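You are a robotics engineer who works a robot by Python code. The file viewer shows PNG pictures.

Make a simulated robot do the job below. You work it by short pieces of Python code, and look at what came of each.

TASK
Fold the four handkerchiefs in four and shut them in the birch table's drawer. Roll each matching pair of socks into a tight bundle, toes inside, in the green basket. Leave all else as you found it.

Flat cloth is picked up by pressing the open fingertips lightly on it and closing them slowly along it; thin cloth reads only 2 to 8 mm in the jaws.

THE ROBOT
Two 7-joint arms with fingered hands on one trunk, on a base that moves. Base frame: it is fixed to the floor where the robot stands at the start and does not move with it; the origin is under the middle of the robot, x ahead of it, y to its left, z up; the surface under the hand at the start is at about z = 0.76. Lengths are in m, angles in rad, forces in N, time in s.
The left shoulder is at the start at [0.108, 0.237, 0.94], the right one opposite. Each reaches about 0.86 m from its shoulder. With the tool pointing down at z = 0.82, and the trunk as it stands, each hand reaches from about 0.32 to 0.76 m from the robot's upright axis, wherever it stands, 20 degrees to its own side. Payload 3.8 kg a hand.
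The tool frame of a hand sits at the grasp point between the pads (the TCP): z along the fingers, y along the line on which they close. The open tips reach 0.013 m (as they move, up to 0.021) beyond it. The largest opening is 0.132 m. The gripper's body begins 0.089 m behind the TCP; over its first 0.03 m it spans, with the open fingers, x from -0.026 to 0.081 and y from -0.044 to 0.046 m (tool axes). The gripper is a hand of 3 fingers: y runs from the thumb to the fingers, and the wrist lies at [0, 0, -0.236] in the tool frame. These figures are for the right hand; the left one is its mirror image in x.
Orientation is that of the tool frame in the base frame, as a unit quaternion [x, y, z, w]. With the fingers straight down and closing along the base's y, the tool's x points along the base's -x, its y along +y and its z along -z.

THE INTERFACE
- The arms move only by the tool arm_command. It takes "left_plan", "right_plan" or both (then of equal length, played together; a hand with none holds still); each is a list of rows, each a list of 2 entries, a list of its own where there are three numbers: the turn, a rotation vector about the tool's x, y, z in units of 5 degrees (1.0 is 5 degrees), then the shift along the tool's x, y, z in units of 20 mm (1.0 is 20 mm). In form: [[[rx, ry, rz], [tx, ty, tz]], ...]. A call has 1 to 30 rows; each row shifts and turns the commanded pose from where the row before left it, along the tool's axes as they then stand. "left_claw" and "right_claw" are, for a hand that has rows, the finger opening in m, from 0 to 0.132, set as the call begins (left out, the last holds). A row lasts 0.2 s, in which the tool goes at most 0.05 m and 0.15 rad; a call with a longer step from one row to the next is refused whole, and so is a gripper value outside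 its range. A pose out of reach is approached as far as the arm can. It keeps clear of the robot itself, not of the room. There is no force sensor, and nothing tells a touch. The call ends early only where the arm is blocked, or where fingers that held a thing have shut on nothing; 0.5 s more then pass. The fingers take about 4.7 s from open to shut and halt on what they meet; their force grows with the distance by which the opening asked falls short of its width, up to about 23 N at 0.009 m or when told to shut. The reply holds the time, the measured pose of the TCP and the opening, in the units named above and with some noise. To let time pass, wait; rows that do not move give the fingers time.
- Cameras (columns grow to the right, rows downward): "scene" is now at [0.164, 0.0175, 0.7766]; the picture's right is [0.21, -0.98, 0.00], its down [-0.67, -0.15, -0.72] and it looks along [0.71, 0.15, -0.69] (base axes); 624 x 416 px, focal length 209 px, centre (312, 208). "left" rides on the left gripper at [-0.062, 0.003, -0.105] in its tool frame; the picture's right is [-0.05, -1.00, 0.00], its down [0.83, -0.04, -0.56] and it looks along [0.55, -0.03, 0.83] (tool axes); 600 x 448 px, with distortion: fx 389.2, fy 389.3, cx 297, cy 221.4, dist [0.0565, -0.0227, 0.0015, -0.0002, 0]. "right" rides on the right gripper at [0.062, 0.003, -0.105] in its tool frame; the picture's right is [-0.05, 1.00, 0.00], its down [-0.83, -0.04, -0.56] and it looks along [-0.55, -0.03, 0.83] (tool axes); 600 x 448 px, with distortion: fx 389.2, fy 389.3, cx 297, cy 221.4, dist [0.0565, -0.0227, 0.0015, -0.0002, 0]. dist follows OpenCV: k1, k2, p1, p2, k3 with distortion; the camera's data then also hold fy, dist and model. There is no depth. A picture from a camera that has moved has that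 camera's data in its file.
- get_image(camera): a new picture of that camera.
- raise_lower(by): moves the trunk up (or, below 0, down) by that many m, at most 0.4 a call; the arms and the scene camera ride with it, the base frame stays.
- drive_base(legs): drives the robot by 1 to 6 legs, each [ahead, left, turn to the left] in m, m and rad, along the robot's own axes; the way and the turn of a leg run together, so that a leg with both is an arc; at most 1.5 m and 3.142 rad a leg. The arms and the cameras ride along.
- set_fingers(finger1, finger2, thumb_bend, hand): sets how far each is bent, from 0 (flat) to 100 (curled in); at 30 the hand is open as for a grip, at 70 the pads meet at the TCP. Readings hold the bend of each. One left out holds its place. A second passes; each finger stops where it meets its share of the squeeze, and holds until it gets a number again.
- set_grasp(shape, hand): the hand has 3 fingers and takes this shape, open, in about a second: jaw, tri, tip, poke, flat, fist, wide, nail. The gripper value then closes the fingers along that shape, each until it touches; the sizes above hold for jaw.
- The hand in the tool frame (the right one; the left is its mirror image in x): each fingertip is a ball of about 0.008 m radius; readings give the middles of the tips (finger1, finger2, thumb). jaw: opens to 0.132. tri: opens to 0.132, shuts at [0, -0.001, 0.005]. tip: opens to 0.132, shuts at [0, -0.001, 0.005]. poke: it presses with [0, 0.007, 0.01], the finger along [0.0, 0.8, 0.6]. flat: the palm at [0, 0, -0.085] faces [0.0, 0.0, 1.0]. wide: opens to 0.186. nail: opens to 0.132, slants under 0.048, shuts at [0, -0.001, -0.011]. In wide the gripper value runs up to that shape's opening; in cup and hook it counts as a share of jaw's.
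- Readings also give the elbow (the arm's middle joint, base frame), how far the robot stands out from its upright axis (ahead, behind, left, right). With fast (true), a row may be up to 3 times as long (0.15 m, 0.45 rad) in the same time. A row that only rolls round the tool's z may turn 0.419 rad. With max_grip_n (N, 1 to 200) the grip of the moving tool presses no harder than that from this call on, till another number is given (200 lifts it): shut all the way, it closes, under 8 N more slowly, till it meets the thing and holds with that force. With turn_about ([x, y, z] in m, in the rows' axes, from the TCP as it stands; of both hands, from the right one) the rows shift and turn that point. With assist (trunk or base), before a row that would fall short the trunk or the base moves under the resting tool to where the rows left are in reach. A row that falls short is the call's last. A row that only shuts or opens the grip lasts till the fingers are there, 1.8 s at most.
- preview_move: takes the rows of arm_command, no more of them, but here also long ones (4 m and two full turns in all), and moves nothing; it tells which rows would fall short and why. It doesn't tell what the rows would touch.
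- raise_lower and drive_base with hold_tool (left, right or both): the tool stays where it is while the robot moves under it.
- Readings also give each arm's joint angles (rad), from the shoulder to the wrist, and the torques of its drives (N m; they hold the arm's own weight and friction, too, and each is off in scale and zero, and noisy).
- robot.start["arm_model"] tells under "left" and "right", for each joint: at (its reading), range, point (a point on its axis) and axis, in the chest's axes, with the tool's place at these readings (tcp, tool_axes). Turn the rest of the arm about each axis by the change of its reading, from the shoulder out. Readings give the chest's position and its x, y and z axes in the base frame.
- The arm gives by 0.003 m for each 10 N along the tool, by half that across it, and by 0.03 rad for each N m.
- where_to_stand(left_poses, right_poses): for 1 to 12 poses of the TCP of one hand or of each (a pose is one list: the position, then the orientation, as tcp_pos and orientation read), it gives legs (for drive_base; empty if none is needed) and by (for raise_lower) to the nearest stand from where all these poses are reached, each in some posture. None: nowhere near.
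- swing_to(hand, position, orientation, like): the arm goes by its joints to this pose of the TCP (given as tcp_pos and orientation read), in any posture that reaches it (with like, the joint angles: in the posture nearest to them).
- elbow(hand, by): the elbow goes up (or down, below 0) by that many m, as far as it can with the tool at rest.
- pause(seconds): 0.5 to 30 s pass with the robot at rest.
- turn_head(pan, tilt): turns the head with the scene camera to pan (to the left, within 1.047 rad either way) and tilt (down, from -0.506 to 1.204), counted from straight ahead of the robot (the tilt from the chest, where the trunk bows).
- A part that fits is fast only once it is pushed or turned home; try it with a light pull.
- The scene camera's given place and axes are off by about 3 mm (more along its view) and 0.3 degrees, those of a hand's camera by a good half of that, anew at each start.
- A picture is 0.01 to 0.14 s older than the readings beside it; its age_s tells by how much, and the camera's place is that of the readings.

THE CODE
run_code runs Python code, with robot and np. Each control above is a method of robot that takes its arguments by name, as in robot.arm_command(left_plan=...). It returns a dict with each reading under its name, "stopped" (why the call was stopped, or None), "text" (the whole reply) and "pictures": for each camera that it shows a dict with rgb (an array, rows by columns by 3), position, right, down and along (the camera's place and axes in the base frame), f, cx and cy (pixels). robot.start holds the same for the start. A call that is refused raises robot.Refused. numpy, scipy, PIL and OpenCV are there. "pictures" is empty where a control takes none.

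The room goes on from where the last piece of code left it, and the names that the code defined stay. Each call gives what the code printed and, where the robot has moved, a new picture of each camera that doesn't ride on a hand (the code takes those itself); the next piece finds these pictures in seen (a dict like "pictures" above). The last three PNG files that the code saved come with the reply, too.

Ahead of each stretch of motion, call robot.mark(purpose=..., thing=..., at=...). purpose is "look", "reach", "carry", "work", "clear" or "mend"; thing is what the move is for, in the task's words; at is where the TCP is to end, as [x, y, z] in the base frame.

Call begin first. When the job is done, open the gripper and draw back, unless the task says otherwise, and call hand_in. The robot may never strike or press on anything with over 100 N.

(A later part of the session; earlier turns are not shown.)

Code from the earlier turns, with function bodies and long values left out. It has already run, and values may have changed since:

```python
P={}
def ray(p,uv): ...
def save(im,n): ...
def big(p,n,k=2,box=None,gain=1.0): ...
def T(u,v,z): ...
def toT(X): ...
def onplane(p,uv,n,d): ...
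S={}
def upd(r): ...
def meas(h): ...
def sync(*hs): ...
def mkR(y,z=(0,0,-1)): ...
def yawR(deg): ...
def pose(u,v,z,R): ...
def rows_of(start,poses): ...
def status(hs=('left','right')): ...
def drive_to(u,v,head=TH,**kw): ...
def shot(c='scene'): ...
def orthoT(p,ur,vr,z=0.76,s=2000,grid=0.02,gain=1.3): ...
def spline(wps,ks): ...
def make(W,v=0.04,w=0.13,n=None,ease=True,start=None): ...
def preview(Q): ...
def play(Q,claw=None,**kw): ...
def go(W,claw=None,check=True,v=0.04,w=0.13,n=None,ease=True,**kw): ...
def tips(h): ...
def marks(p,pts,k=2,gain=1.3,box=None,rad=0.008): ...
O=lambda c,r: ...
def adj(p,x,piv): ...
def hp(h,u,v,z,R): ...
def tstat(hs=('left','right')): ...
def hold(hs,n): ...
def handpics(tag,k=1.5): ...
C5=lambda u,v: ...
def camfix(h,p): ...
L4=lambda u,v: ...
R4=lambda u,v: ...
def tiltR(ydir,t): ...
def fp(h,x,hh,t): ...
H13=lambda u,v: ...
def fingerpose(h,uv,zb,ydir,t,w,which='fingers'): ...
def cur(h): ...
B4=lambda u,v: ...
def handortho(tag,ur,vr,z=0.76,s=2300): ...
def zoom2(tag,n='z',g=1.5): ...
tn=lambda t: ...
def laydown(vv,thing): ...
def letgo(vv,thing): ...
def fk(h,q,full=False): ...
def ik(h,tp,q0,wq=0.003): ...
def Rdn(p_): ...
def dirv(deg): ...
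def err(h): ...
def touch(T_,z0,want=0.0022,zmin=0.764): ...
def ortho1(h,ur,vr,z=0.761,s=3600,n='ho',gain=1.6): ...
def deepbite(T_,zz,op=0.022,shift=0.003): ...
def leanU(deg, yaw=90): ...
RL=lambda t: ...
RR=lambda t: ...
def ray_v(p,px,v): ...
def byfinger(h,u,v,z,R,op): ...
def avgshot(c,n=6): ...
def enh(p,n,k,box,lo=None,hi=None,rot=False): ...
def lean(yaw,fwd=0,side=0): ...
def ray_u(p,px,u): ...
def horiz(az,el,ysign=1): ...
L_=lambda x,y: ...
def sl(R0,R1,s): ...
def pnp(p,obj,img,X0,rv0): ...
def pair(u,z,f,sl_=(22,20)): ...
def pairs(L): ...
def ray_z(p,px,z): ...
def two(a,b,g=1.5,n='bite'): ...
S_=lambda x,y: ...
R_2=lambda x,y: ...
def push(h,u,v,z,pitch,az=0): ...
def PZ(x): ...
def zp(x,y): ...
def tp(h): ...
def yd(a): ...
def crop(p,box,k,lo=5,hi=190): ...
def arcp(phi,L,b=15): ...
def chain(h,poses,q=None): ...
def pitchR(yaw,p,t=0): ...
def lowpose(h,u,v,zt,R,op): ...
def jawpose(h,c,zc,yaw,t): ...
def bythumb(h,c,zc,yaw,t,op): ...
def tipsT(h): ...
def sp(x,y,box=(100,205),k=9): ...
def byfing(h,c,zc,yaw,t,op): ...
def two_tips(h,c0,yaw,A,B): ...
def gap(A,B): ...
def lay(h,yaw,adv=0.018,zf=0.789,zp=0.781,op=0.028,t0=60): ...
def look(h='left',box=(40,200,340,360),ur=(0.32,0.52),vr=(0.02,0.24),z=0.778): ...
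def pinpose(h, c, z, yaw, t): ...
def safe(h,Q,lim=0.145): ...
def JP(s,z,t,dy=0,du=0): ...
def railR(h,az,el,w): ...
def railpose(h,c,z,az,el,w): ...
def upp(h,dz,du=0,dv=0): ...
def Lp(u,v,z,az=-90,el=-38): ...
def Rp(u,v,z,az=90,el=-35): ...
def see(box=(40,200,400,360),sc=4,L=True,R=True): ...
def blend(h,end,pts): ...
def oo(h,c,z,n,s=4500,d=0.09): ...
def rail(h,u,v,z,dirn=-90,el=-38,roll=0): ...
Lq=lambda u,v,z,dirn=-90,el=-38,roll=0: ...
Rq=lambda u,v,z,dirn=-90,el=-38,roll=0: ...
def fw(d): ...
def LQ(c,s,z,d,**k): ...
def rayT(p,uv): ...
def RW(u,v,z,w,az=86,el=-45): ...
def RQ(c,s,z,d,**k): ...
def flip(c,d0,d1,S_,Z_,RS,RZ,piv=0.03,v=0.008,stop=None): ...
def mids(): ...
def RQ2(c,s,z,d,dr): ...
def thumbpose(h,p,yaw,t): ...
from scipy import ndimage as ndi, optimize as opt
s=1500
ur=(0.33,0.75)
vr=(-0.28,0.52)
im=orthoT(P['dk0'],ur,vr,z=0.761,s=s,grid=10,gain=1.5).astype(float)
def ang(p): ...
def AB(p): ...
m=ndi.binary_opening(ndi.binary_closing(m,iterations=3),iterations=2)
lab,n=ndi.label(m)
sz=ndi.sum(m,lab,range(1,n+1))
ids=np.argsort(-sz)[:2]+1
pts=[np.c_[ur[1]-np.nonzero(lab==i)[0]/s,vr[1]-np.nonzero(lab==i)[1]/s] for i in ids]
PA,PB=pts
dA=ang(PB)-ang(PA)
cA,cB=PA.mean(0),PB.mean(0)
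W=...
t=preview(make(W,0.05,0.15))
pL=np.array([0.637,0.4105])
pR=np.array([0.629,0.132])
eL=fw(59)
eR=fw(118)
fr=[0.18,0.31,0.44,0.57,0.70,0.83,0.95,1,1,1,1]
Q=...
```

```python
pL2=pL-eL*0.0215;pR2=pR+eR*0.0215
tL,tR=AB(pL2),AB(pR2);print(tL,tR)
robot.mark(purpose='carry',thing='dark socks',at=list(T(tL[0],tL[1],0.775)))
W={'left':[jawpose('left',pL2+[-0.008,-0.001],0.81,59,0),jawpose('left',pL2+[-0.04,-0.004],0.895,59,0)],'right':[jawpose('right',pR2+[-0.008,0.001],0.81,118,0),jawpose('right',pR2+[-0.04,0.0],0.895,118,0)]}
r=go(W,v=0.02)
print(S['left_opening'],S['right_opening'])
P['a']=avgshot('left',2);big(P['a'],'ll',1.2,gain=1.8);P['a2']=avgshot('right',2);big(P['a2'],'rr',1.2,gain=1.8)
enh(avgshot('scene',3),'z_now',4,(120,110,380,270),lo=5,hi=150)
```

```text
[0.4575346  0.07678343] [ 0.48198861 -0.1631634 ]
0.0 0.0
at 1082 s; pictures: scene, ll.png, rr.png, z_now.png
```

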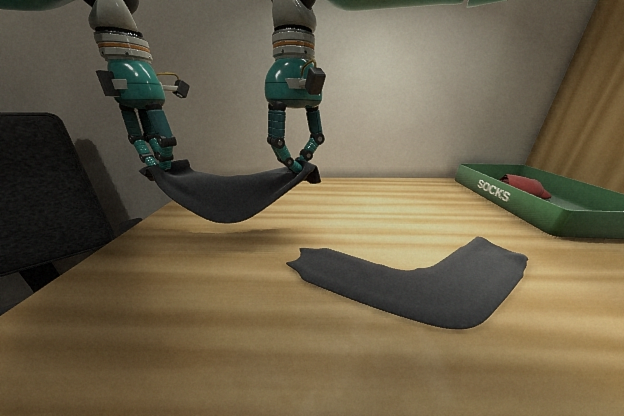

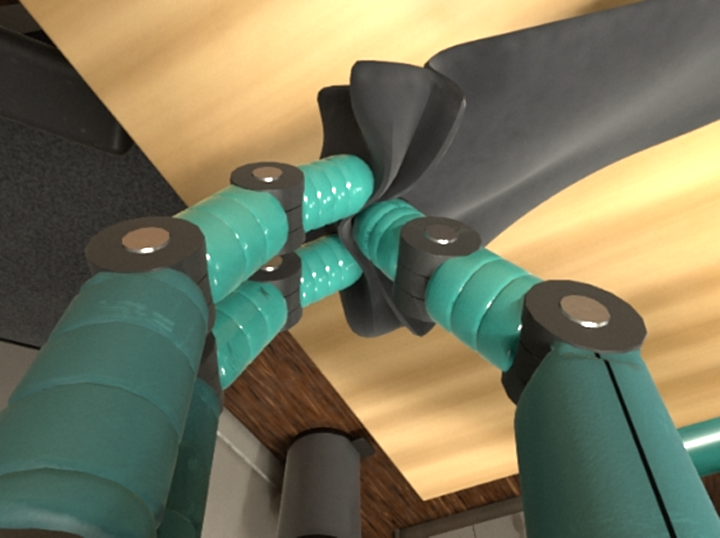

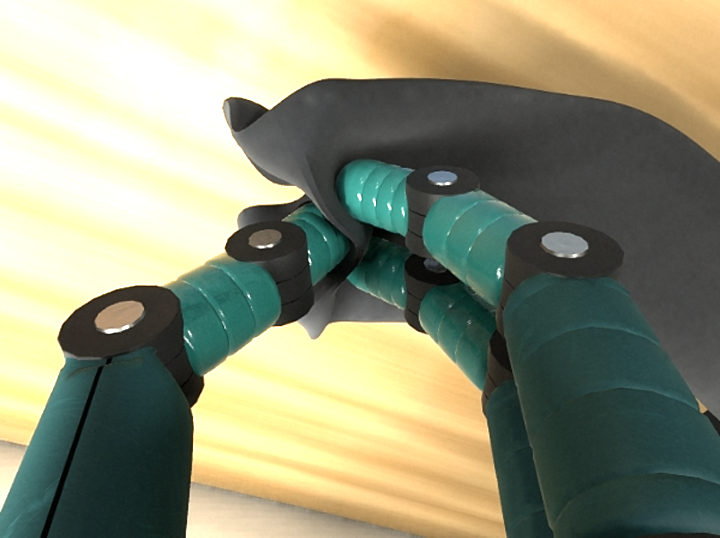

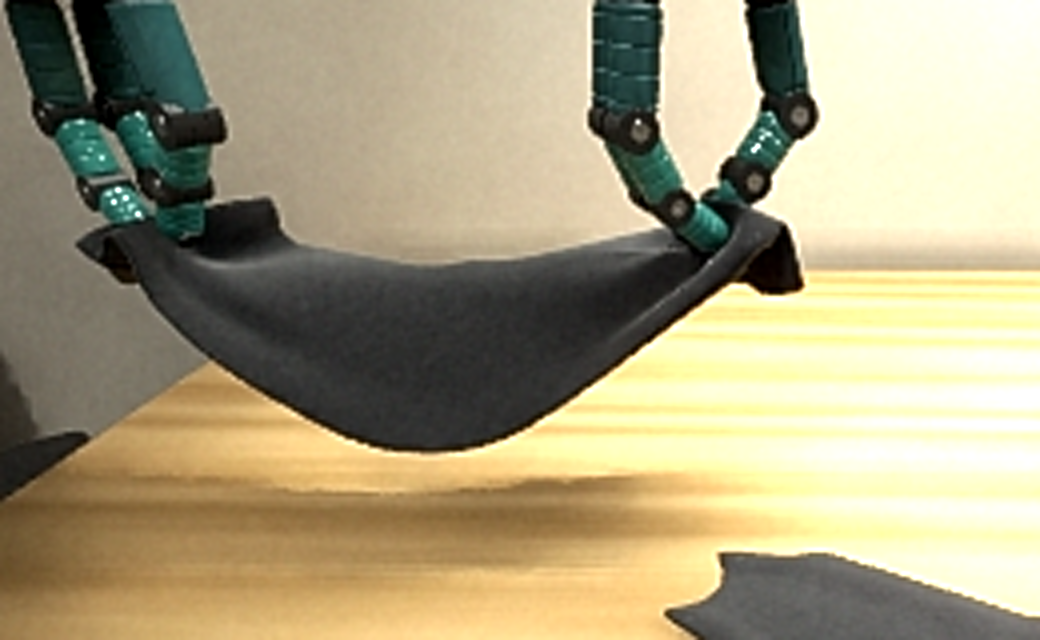

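```python
p=avgshot('scene',3)
o=toT(p['position']);d=toT(ray(p,(228,223))[0]);M=np.r_[(pL2+pR2)/2+[-0.04,-0.002],0.887]
Lh=((pL2+pR2)/2)[0]-0.523;print(Lh)
for t in np.arange(0.36,0.50,0.01):
    X=o+d*t;print(X.round(3),round(np.hypot(X[0]-M[0],X[2]-M[2]),3))
print(AB((0.523,0.27)),(tL+tR)/2)
```

```text
0.09941652139476853
[0.505 0.256 0.822] 0.101
[0.513 0.259 0.818] 0.098
[0.521 0.263 0.813] 0.096
[0.529 0.267 0.808] 0.095
[0.537 0.271 0.804] 0.095
[0.545 0.274 0.799] 0.095
[0.553 0.278 0.795] 0.097
[0.561 0.282 0.79 ] 0.099
[0.569 0.285 0.785] 0.102
[0.577 0.289 0.781] 0.106
[0.585 0.293 0.776] 0.111
[0.594 0.297 0.771] 0.116
[0.602 0.3   0.767] 0.122
[0.61  0.304 0.762] 0.128
[0.618 0.308 0.758] 0.134
[ 0.37139168 -0.0576584 ] [ 0.46976161 -0.04318999]
at 1085 s; pictures: none, as the robot has not moved
```

```python
hd=fw(dA)  # direction from heel to chord
def both(off,z,dl=(0,0),dr=(0,0),t=0): return jawpose('left',tL-hd*off+dl,z,59+dA,t),jawpose('right',tR-hd*off+dr,z,118+dA,t)
a=both(0.045,0.868)
W={'left':blend('left',a[0],[(0.49,0.22,0.90)]),'right':blend('right',a[1],[(0.50,-0.02,0.90)])}
r=go(W,v=0.028)
print(S['left_opening'],S['right_opening'],err('left'),err('right'))
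oo('left',(0.44,0.08),0.761,'o_l',3200,0.13);oo('right',(0.47,-0.15),0.761,'o_r',3200,0.13)
P['b']=avgshot('scene',3);enh(P['b'],'z_now',3,(260,130,580,350),lo=5,hi=150)
```

```text
0.0 0.0 [-0.00063142  0.00045914 -0.0009    ] [-0.0012495   0.00144637 -0.0004    ]
at 1093 s; pictures: scene, o_l.png, o_r.png, z_now.png
```

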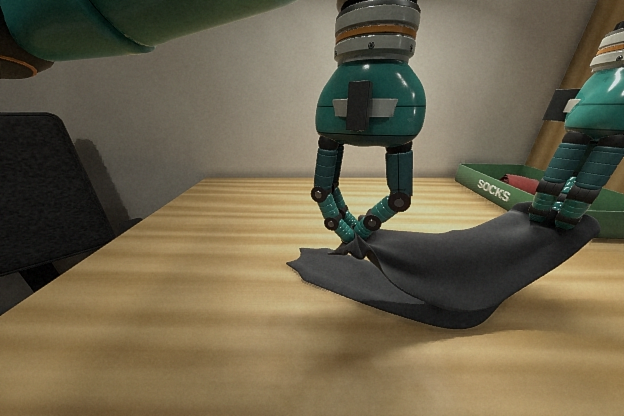

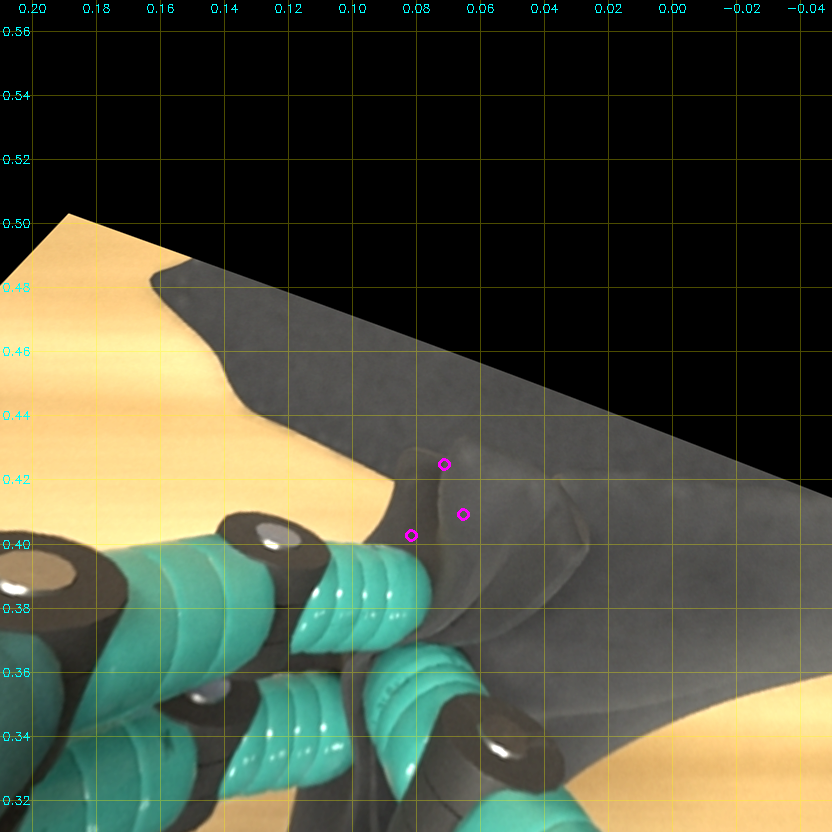

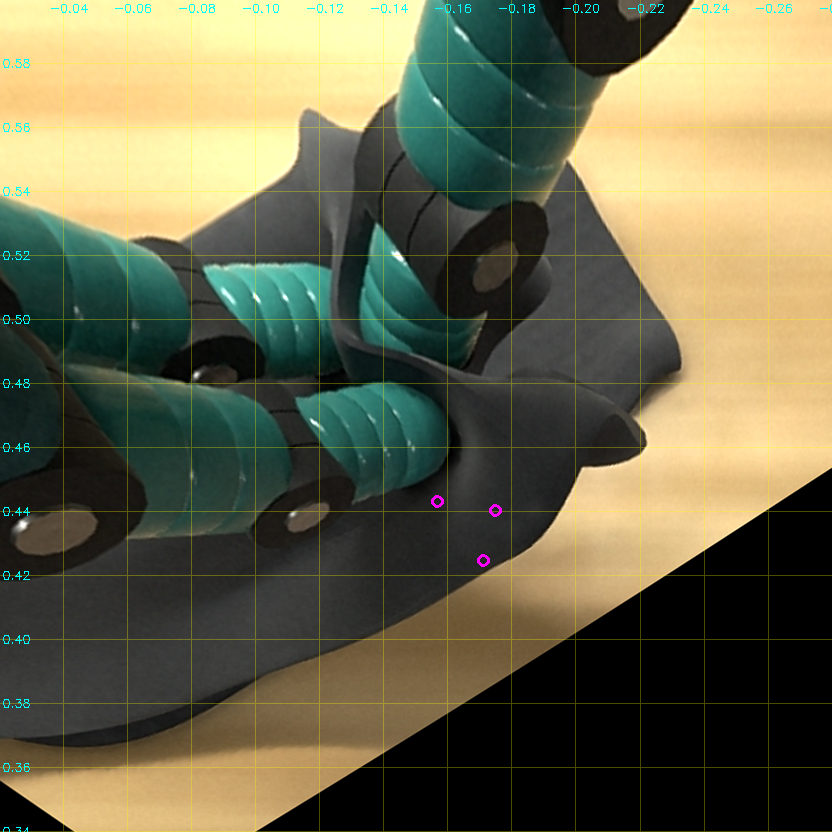

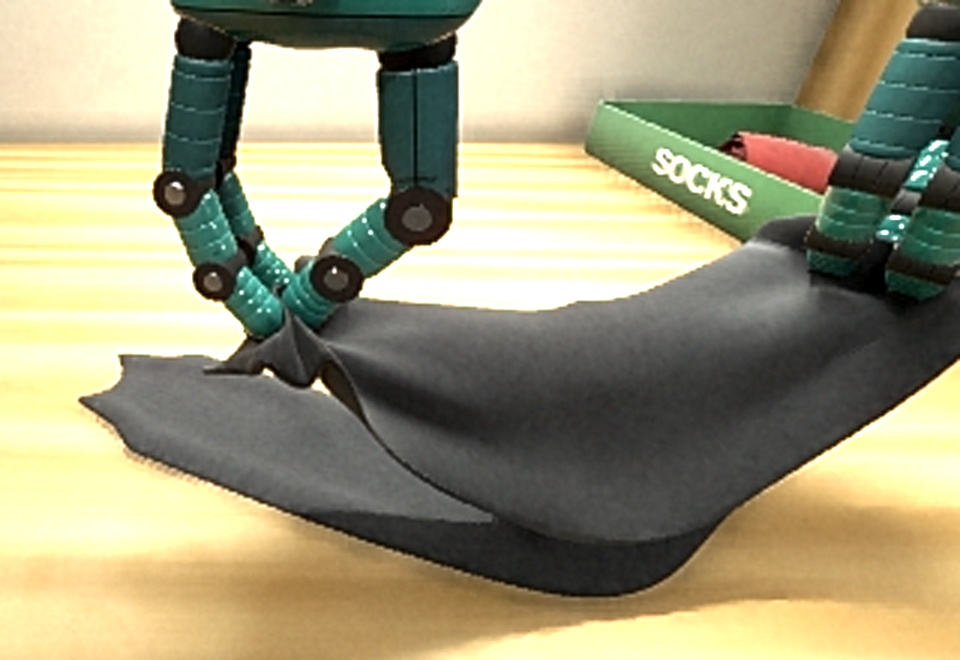

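```python
o=toT(P['b']['position']);d=toT(ray(P['b'],(461.7,311))[0]);M=np.r_[(tL+tR)/2-hd*0.045,0.860]
for t in np.arange(0.28,0.36,0.01):
    X=o+d*t;print(X.round(3),round(np.hypot((X[:2]-M[:2])@hd,X[2]-M[2]),3))
arc=[(0.050,0.850),(0.036,0.838),(0.019,0.820),(0.007,0.800),(0.003,0.787)]
A_=[both(o_,z) for o_,z in arc]
r=go({'left':[a[0] for a in A_],'right':[a[1] for a in A_]},v=0.012)
print(S['left_opening'],S['right_opening'],err('left'),err('right'))
oo('left',(0.45,0.07),0.763,'o_l',3600,0.115);oo('right',(0.47,-0.15),0.763,'o_r',3600,0.115)
P['b']=avgshot('scene',3);enh(P['b'],'z_now',3.5,(270,190,560,350),lo=5,hi=130)
```

```text
[ 0.36  -0.03   0.803] 0.084
[ 0.365 -0.035  0.796] 0.086
[ 0.371 -0.04   0.79 ] 0.088
[ 0.376 -0.046  0.783] 0.091
[ 0.381 -0.051  0.776] 0.095
[ 0.386 -0.057  0.77 ] 0.099
[ 0.391 -0.062  0.763] 0.103
[ 0.397 -0.067  0.756] 0.108
0.0 0.0 [ 0.00022508  0.00094495 -0.0005    ] [-0.00067264  0.00117601 -0.0004    ]
at 1099 s; pictures: scene, o_l.png, o_r.png, z_now.png
```

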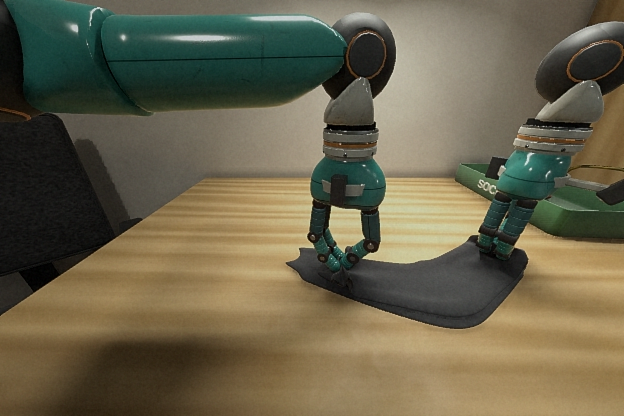

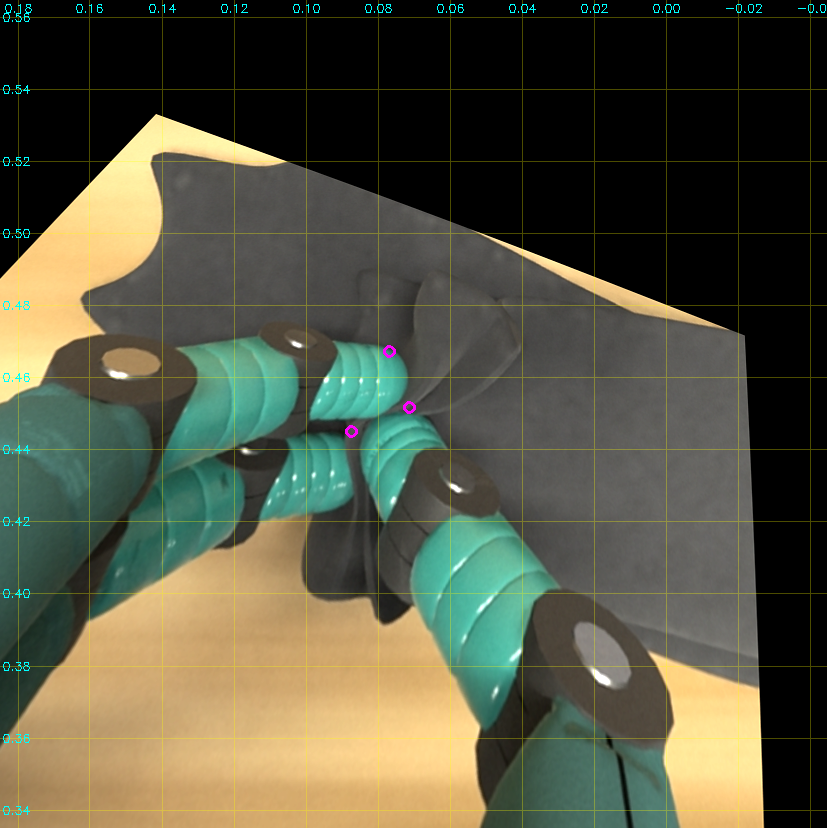

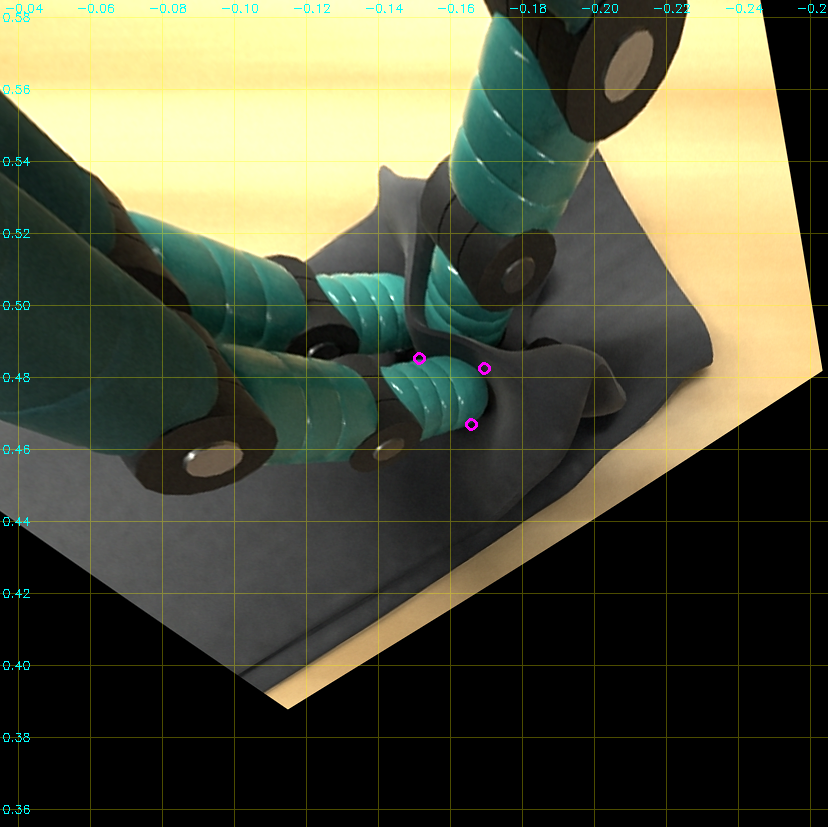

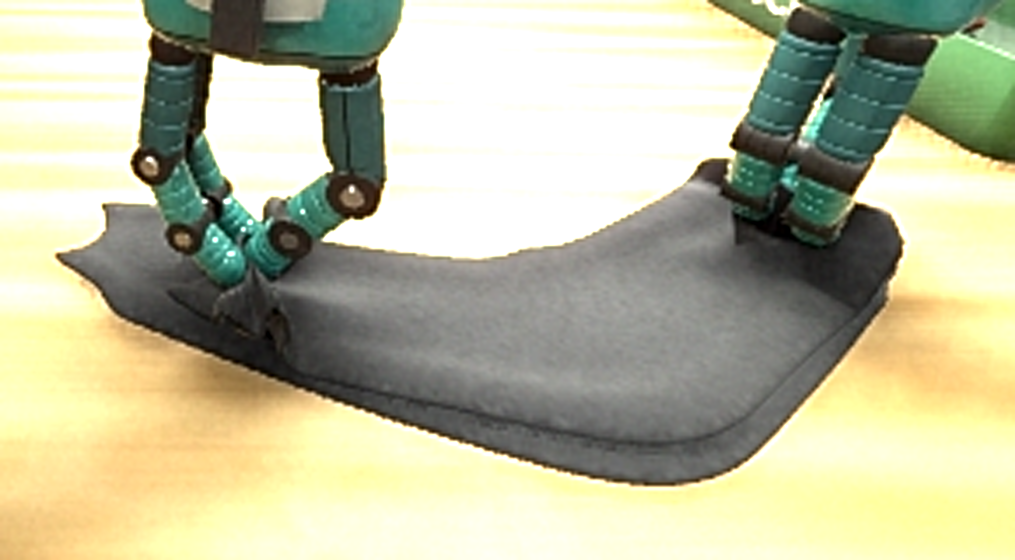

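```python
yL=59+dA;yR=118+dA;eL2=fw(yL);eR2=fw(yR)
qL=tL-hd*0.003+0.003*fw(yL-90)+0.004*eL2
qR=tR-hd*0.003+0.002*fw(yR-90)+0.007*eR2
r=go({'left':[jawpose('left',qL,0.779,yL,-0.8),jawpose('left',qL,0.7722,yL,-0.8)],'right':[jawpose('right',qR,0.779,yR,-0.8),jawpose('right',qR,0.7718,yR,-0.8)]},v=0.008)
print(tipsT('left'),tipsT('right'),err('left'),err('right'))
robot.mark(purpose='work',thing='dark socks',at=list(T(qL[0],qL[1],0.776)))
fr=[0.16,0.29,0.42,0.55,0.68,0.81,0.93,1,1,1]
Q={'left':[jawpose('left',qL+eL2*0.024*f,0.7720,yL,-0.8) for f in fr],'right':[jawpose('right',qR-eR2*0.024*f,0.7716,yR,-0.8) for f in fr]}
r=play(Q,{'left':0.047,'right':0.047})
print(tipsT('left'),tipsT('right'),S['left_opening'],S['right_opening'],err('left'),err('right'))
oo('left',(0.47,0.09),0.763,'o_l',3600,0.115);oo('right',(0.49,-0.17),0.763,'o_r',3600,0.115)
P['b']=avgshot('scene',3);enh(P['b'],'z_now',3.5,(270,190,560,350),lo=5,hi=130)
```

```text
[[0.4716 0.0789 0.7718]
 [0.4494 0.0896 0.7718]
 [0.4558 0.0733 0.7736]] [[ 0.4646 -0.1588  0.7719]
 [ 0.4829 -0.1444  0.771 ]
 [ 0.4803 -0.1626  0.7739]] [3.02794726e-05 5.36373434e-04 1.29345755e-03] [-0.00075492  0.00135393  0.00129346]
[[0.4853 0.1123 0.7719]
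 [0.4635 0.1213 0.7727]
 [0.461  0.0852 0.7734]] [[ 0.4719 -0.1694  0.7723]
 [ 0.4915 -0.1538  0.772 ]
 [ 0.5014 -0.1905  0.7731]] 0.022 0.0222 [-0.00067876  0.0007868   0.00049346] [-4.21715426e-04  1.57588965e-03  9.34575518e-05]
at 1106 s; pictures: scene, o_l.png, o_r.png, z_now.png
```

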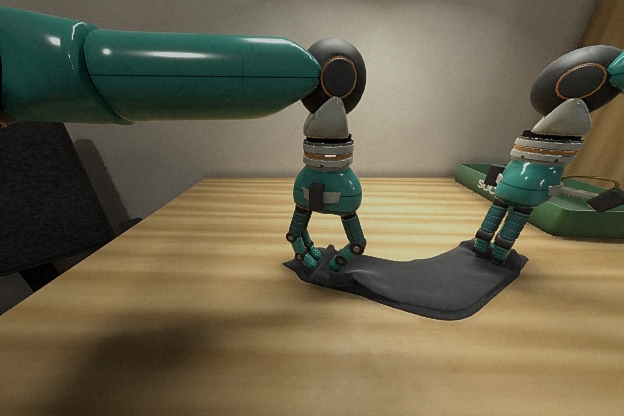

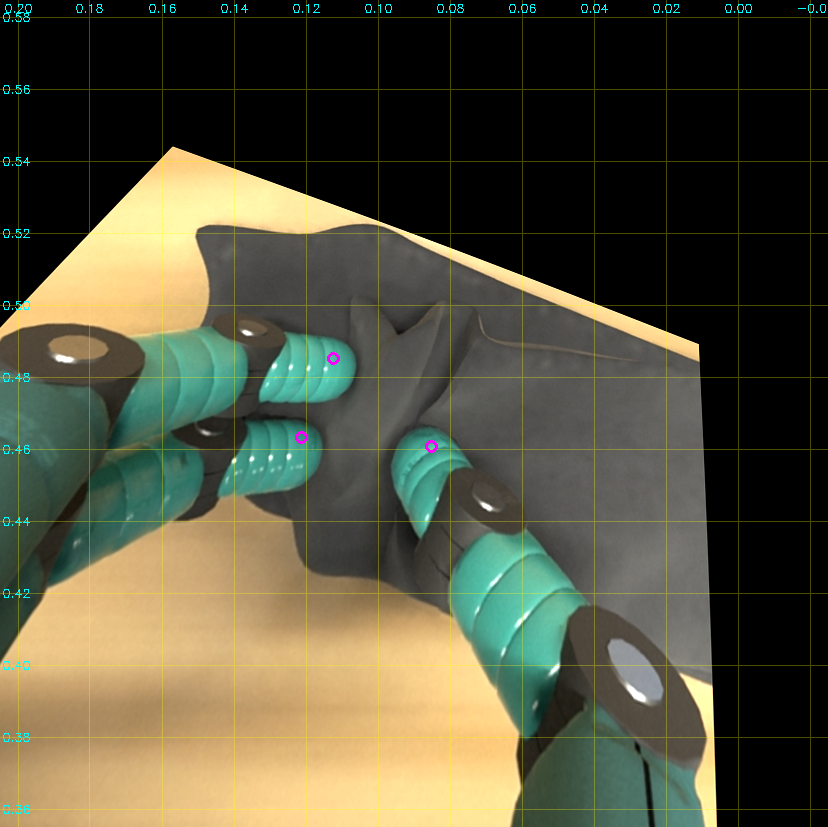

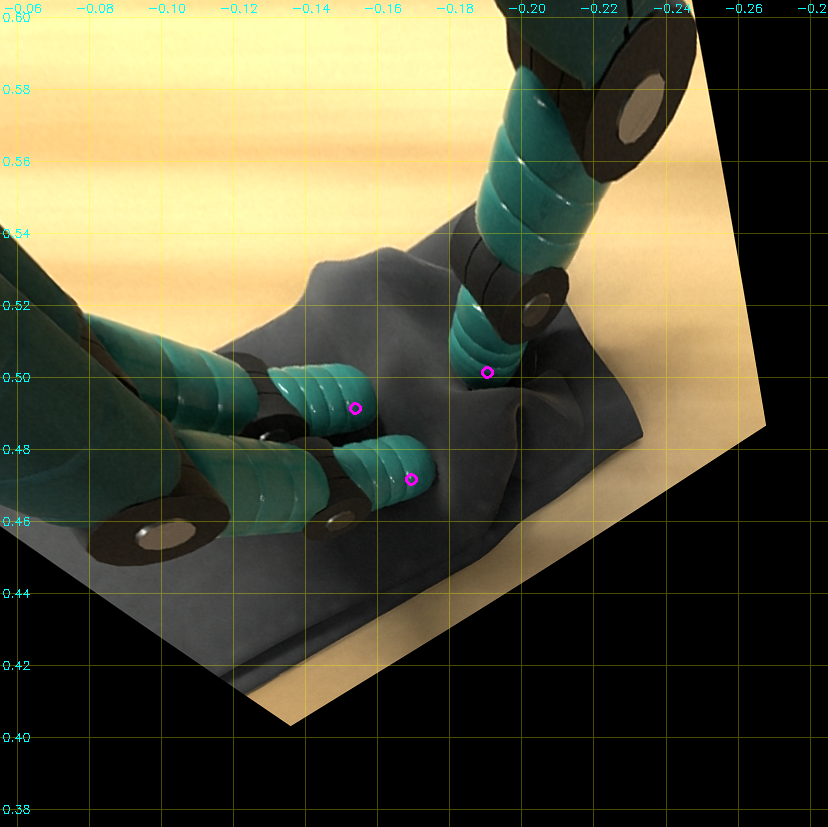

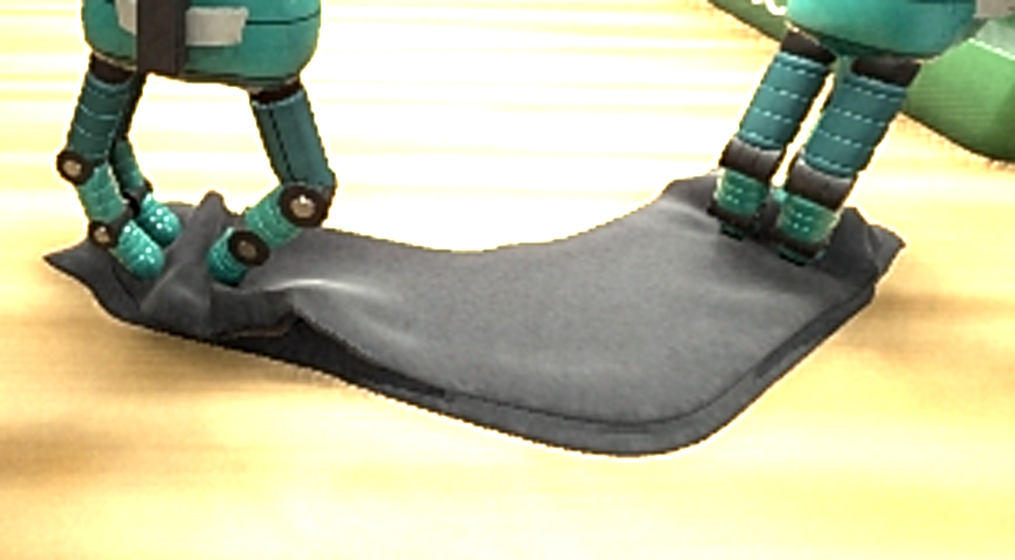

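```python
r=upd(robot.pause(seconds=0.6))
print(tipsT('left'),tipsT('right'),S['left_opening'],S['right_opening'],err('left'),err('right'))
oo('left',(0.47,0.09),0.763,'o_l',3600,0.115);oo('right',(0.49,-0.17),0.763,'o_r',3600,0.115)
P['b']=avgshot('scene',3);enh(P['b'],'z_now',3.5,(270,190,560,350),lo=5,hi=130)
```

```text
[[0.4861 0.1124 0.7715]
 [0.464  0.1214 0.7728]
 [0.4615 0.0852 0.7735]] [[ 0.4715 -0.169   0.7725]
 [ 0.4899 -0.1533  0.7713]
 [ 0.501  -0.1912  0.7734]] 0.022 0.0216 [-0.00018554  0.00086889  0.00059346] [-0.00052036  0.00155947  0.00019346]
at 1106 s; pictures: scene, o_l.png, o_r.png, z_now.png
```

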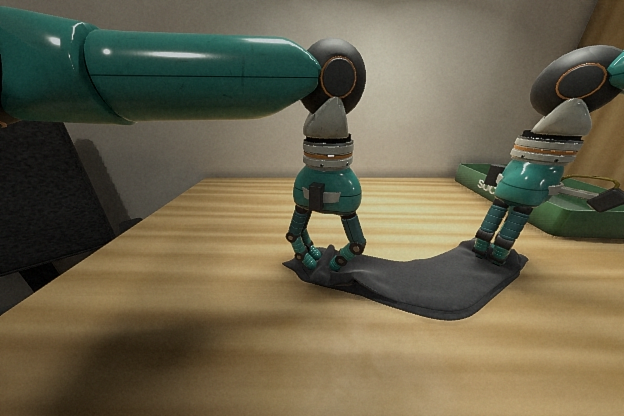

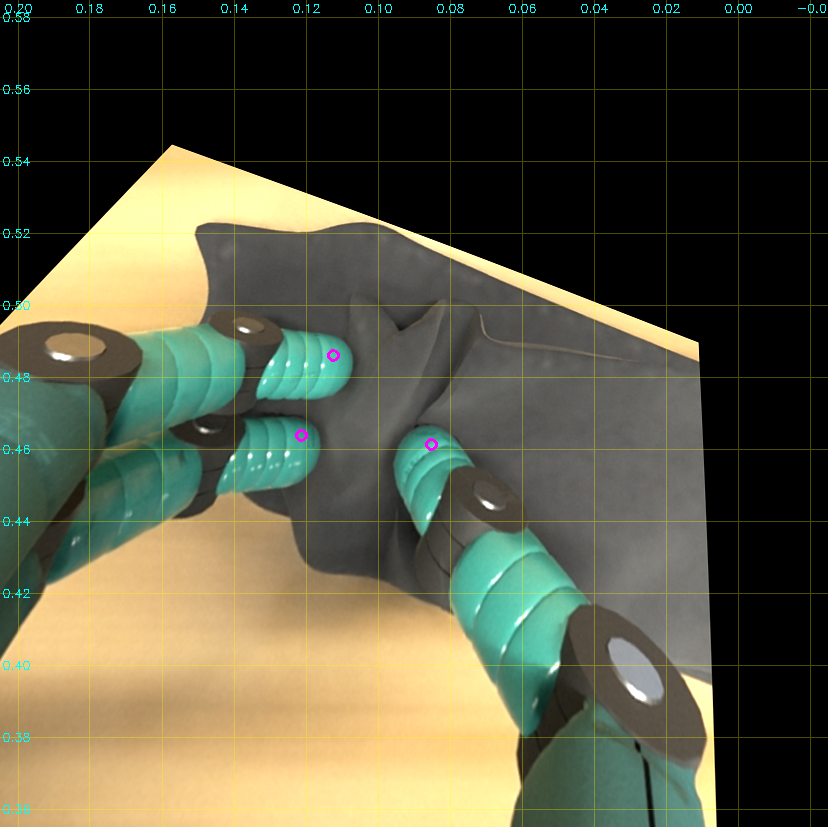

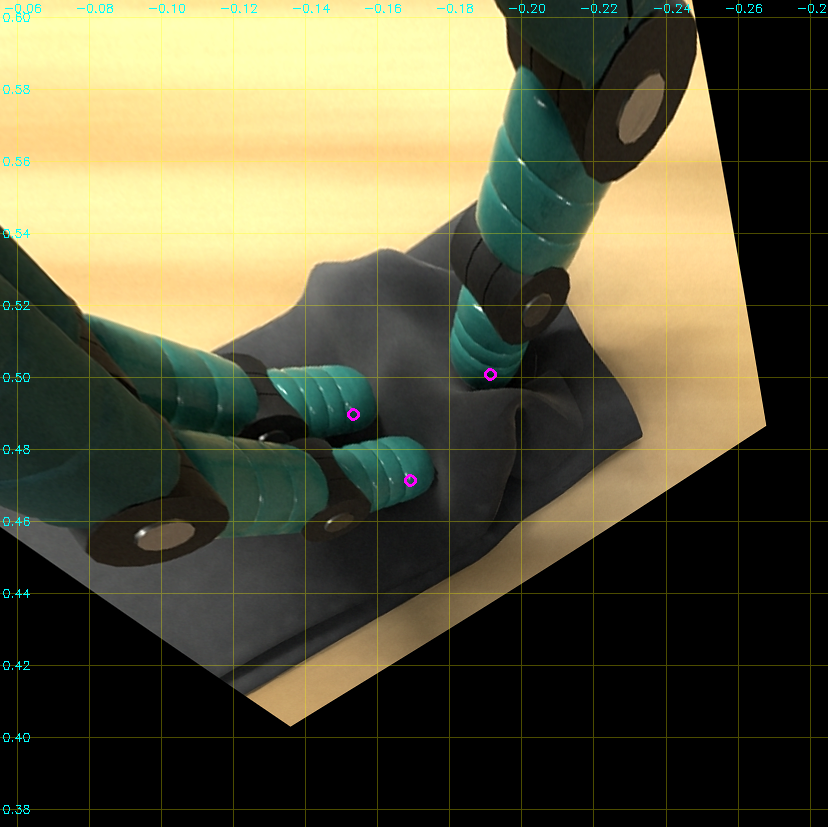

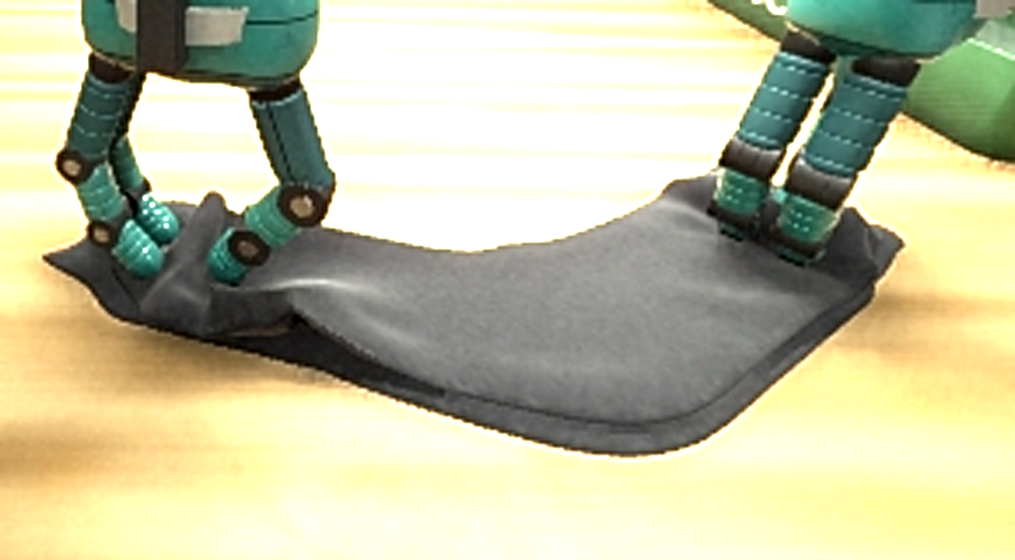

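```python
Q={'left':[upp('left',0.0003)]*6,'right':[upp('right',0.0002)]*6}
r=play(Q,{'left':0.052,'right':0.052})
print(r['text'][:500])
print(tipsT('left'),tipsT('right'),S['left_opening'],S['right_opening'],err('left'),err('right'))
oo('left',(0.47,0.09),0.763,'o_l',3600,0.115);oo('right',(0.49,-0.17),0.763,'o_r',3600,0.115)
P['b']=avgshot('scene',3);enh(P['b'],'z_now',3.5,(270,190,560,350),lo=5,hi=130)
```

```text
t: 1108.8
left_tcp_pos: [0.4764, 0.0218, 0.7733]
left_orientation: [0.284, 0.959, 0.004, 0.0]
left_opening: 0.0306
left_shape: jaw
left_bend: [63.0, 61.0, 61.0]
left_fingertips: [[-0.0115, 0.0196, 0.0037], [0.0117, 0.023, 0.0046], [0.0005, -0.023, 0.0028]]
left_joint angles: [1.539, 0.483, -1.213, 1.621, 1.232, -1.583, 2.588]
left_joint torques: [14.15, 2.38, 5.54, 2.58, 0.09, -0.01, 0.04]
left_elbow: [0.455, 0.3181, 1.0179]
right_tcp_pos: [0.4525, -0.264, 0.7761]
right_orientation: [-0.224, 0.9
[[0.4867 0.1156 0.7732]
 [0.4668 0.128  0.7724]
 [0.4587 0.0814 0.7738]] [[ 0.4668 -0.1632  0.772 ]
 [ 0.4864 -0.1492  0.7708]
 [ 0.5017 -0.1911  0.7734]] 0.0306 0.0298 [-3.00602337e-04  9.51118796e-04 -6.54244821e-06] [-0.0005532   0.00175676 -0.00020654]
at 1109 s; pictures: scene, o_l.png, o_r.png, z_now.png
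```

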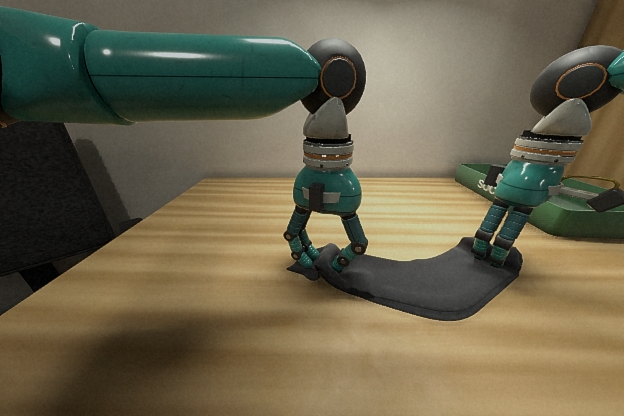

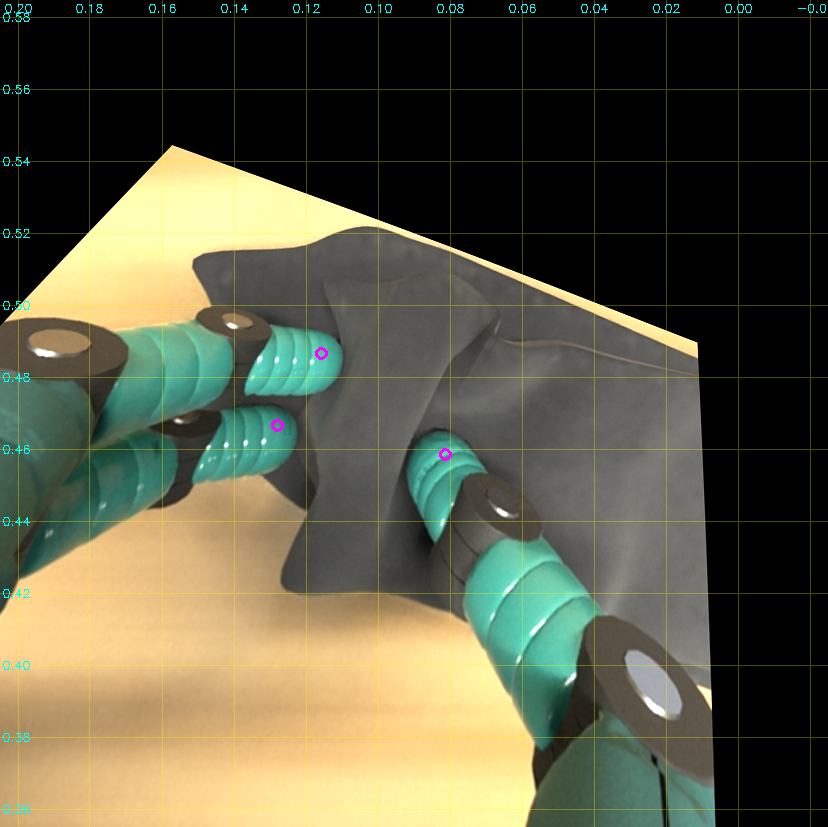

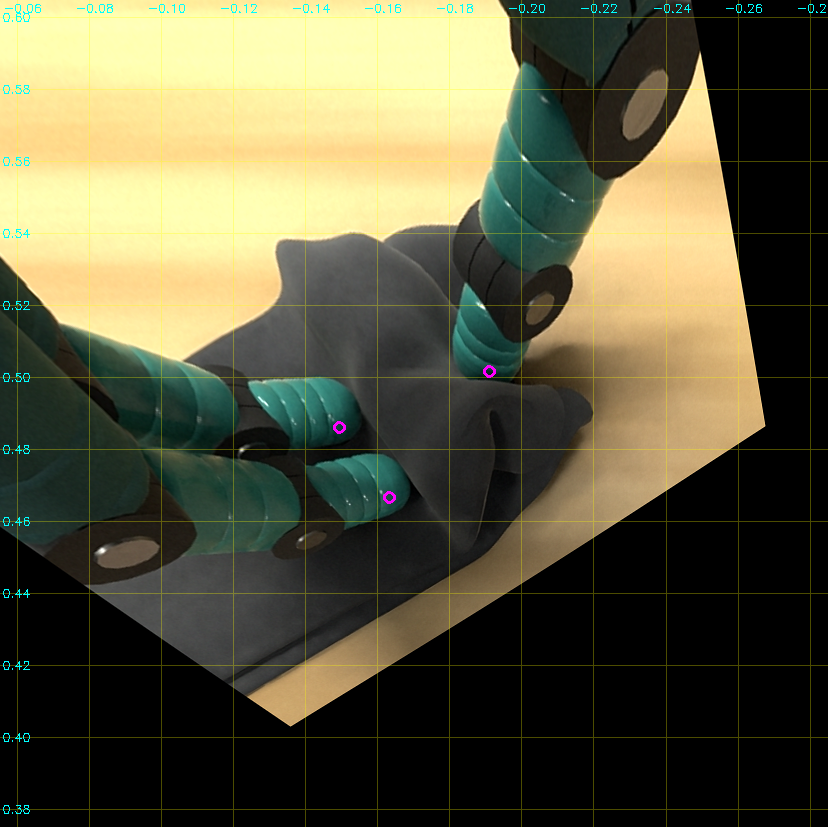

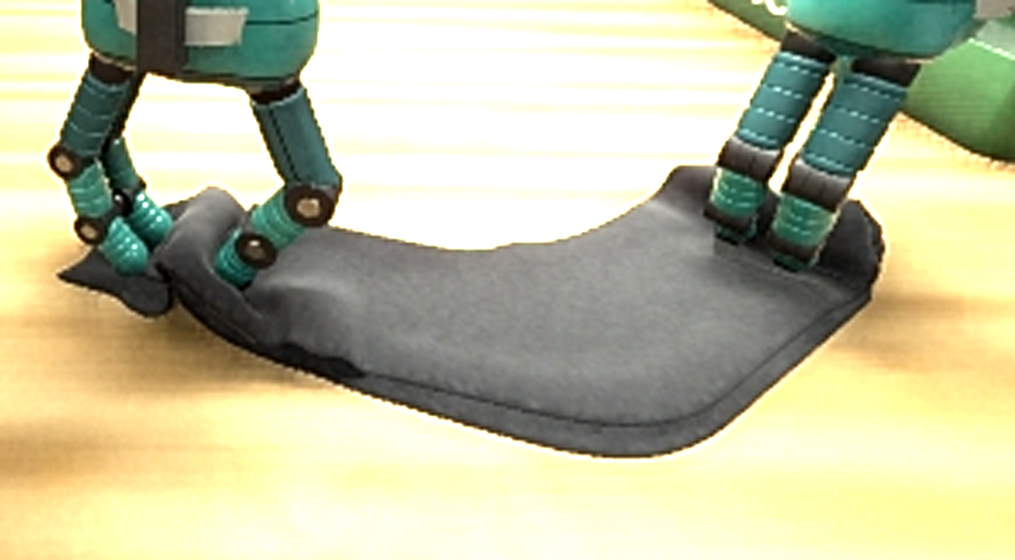

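```python
robot.mark(purpose='mend',thing='dark socks',at=list(T(0.47,0.10,0.776)))
r=upd(robot.set_fingers(finger1=44,finger2=43,thumb_bend=60,hand='left'))
r=upd(robot.set_fingers(finger1=59,finger2=59,thumb_bend=44,hand='right'))
print(tipsT('left'),tipsT('right'),S['left_bend'],S['right_bend'],err('left'),err('right'))
oo('left',(0.47,0.09),0.763,'o_l',3600,0.115);oo('right',(0.49,-0.17),0.763,'o_r',3600,0.115)
P['b']=avgshot('scene',3);enh(P['b'],'z_now',3.5,(270,190,560,350),lo=5,hi=130)
```

```text
[[0.4995 0.1442 0.7726]
 [0.4774 0.1543 0.7722]
 [0.4579 0.0793 0.772 ]] [[ 0.4648 -0.1611  0.7714]
 [ 0.486  -0.147   0.7713]
 [ 0.5191 -0.2157  0.7714]] [44.0, 43.0, 60.0] [60.0, 60.0, 45.0] [-3.99245263e-04  9.34700111e-04  9.34575518e-05] [-4.05296741e-04  1.47724673e-03 -6.54244821e-06]
at 1111 s; pictures: scene, o_l.png, o_r.png, z_now.png
```

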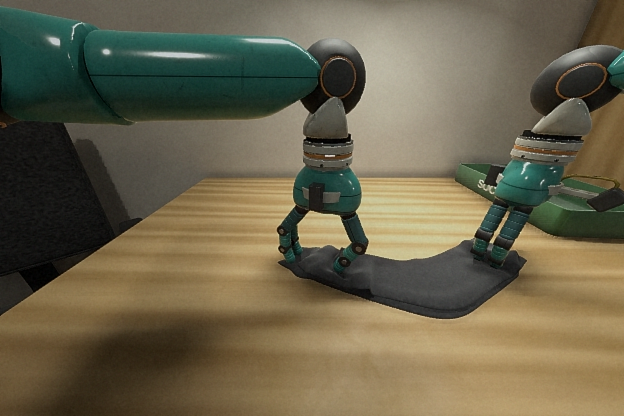

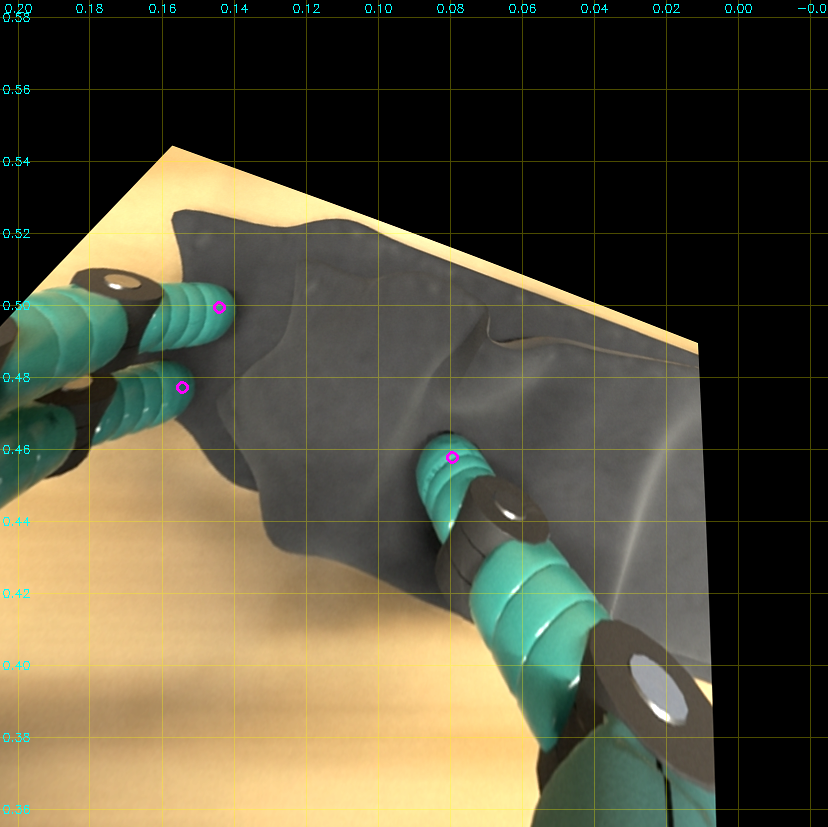

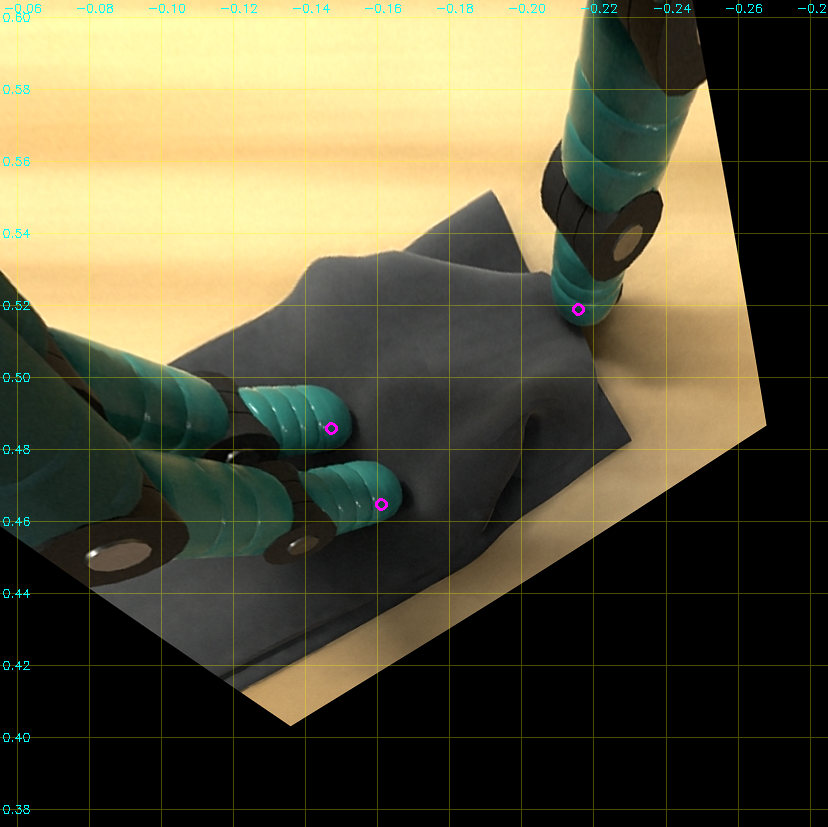

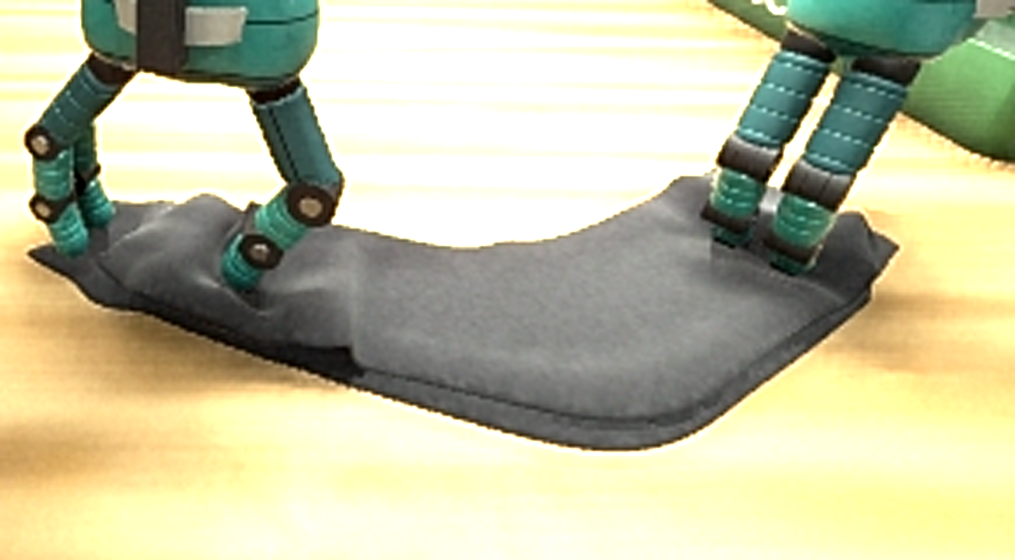

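```python
robot.mark(purpose='clear',thing='dark socks',at=list(T(0.47,0.11,0.85)))
r=go({'left':[upp('left',0.015),upp('left',0.07,0.015,0.0)],'right':[upp('right',0.015,0.002,-0.003),upp('right',0.08,0.0,0.01)]},v=0.018)
oo('left',(0.46,0.07),0.763,'o_l',3400,0.125);oo('right',(0.49,-0.15),0.763,'o_r',3400,0.125)
P['b']=avgshot('scene',4);enh(P['b'],'z_now',3.8,(270,210,545,340),lo=15,hi=110)
```

```text
at 1113 s; pictures: scene, o_l.png, o_r.png, z_now.png
```

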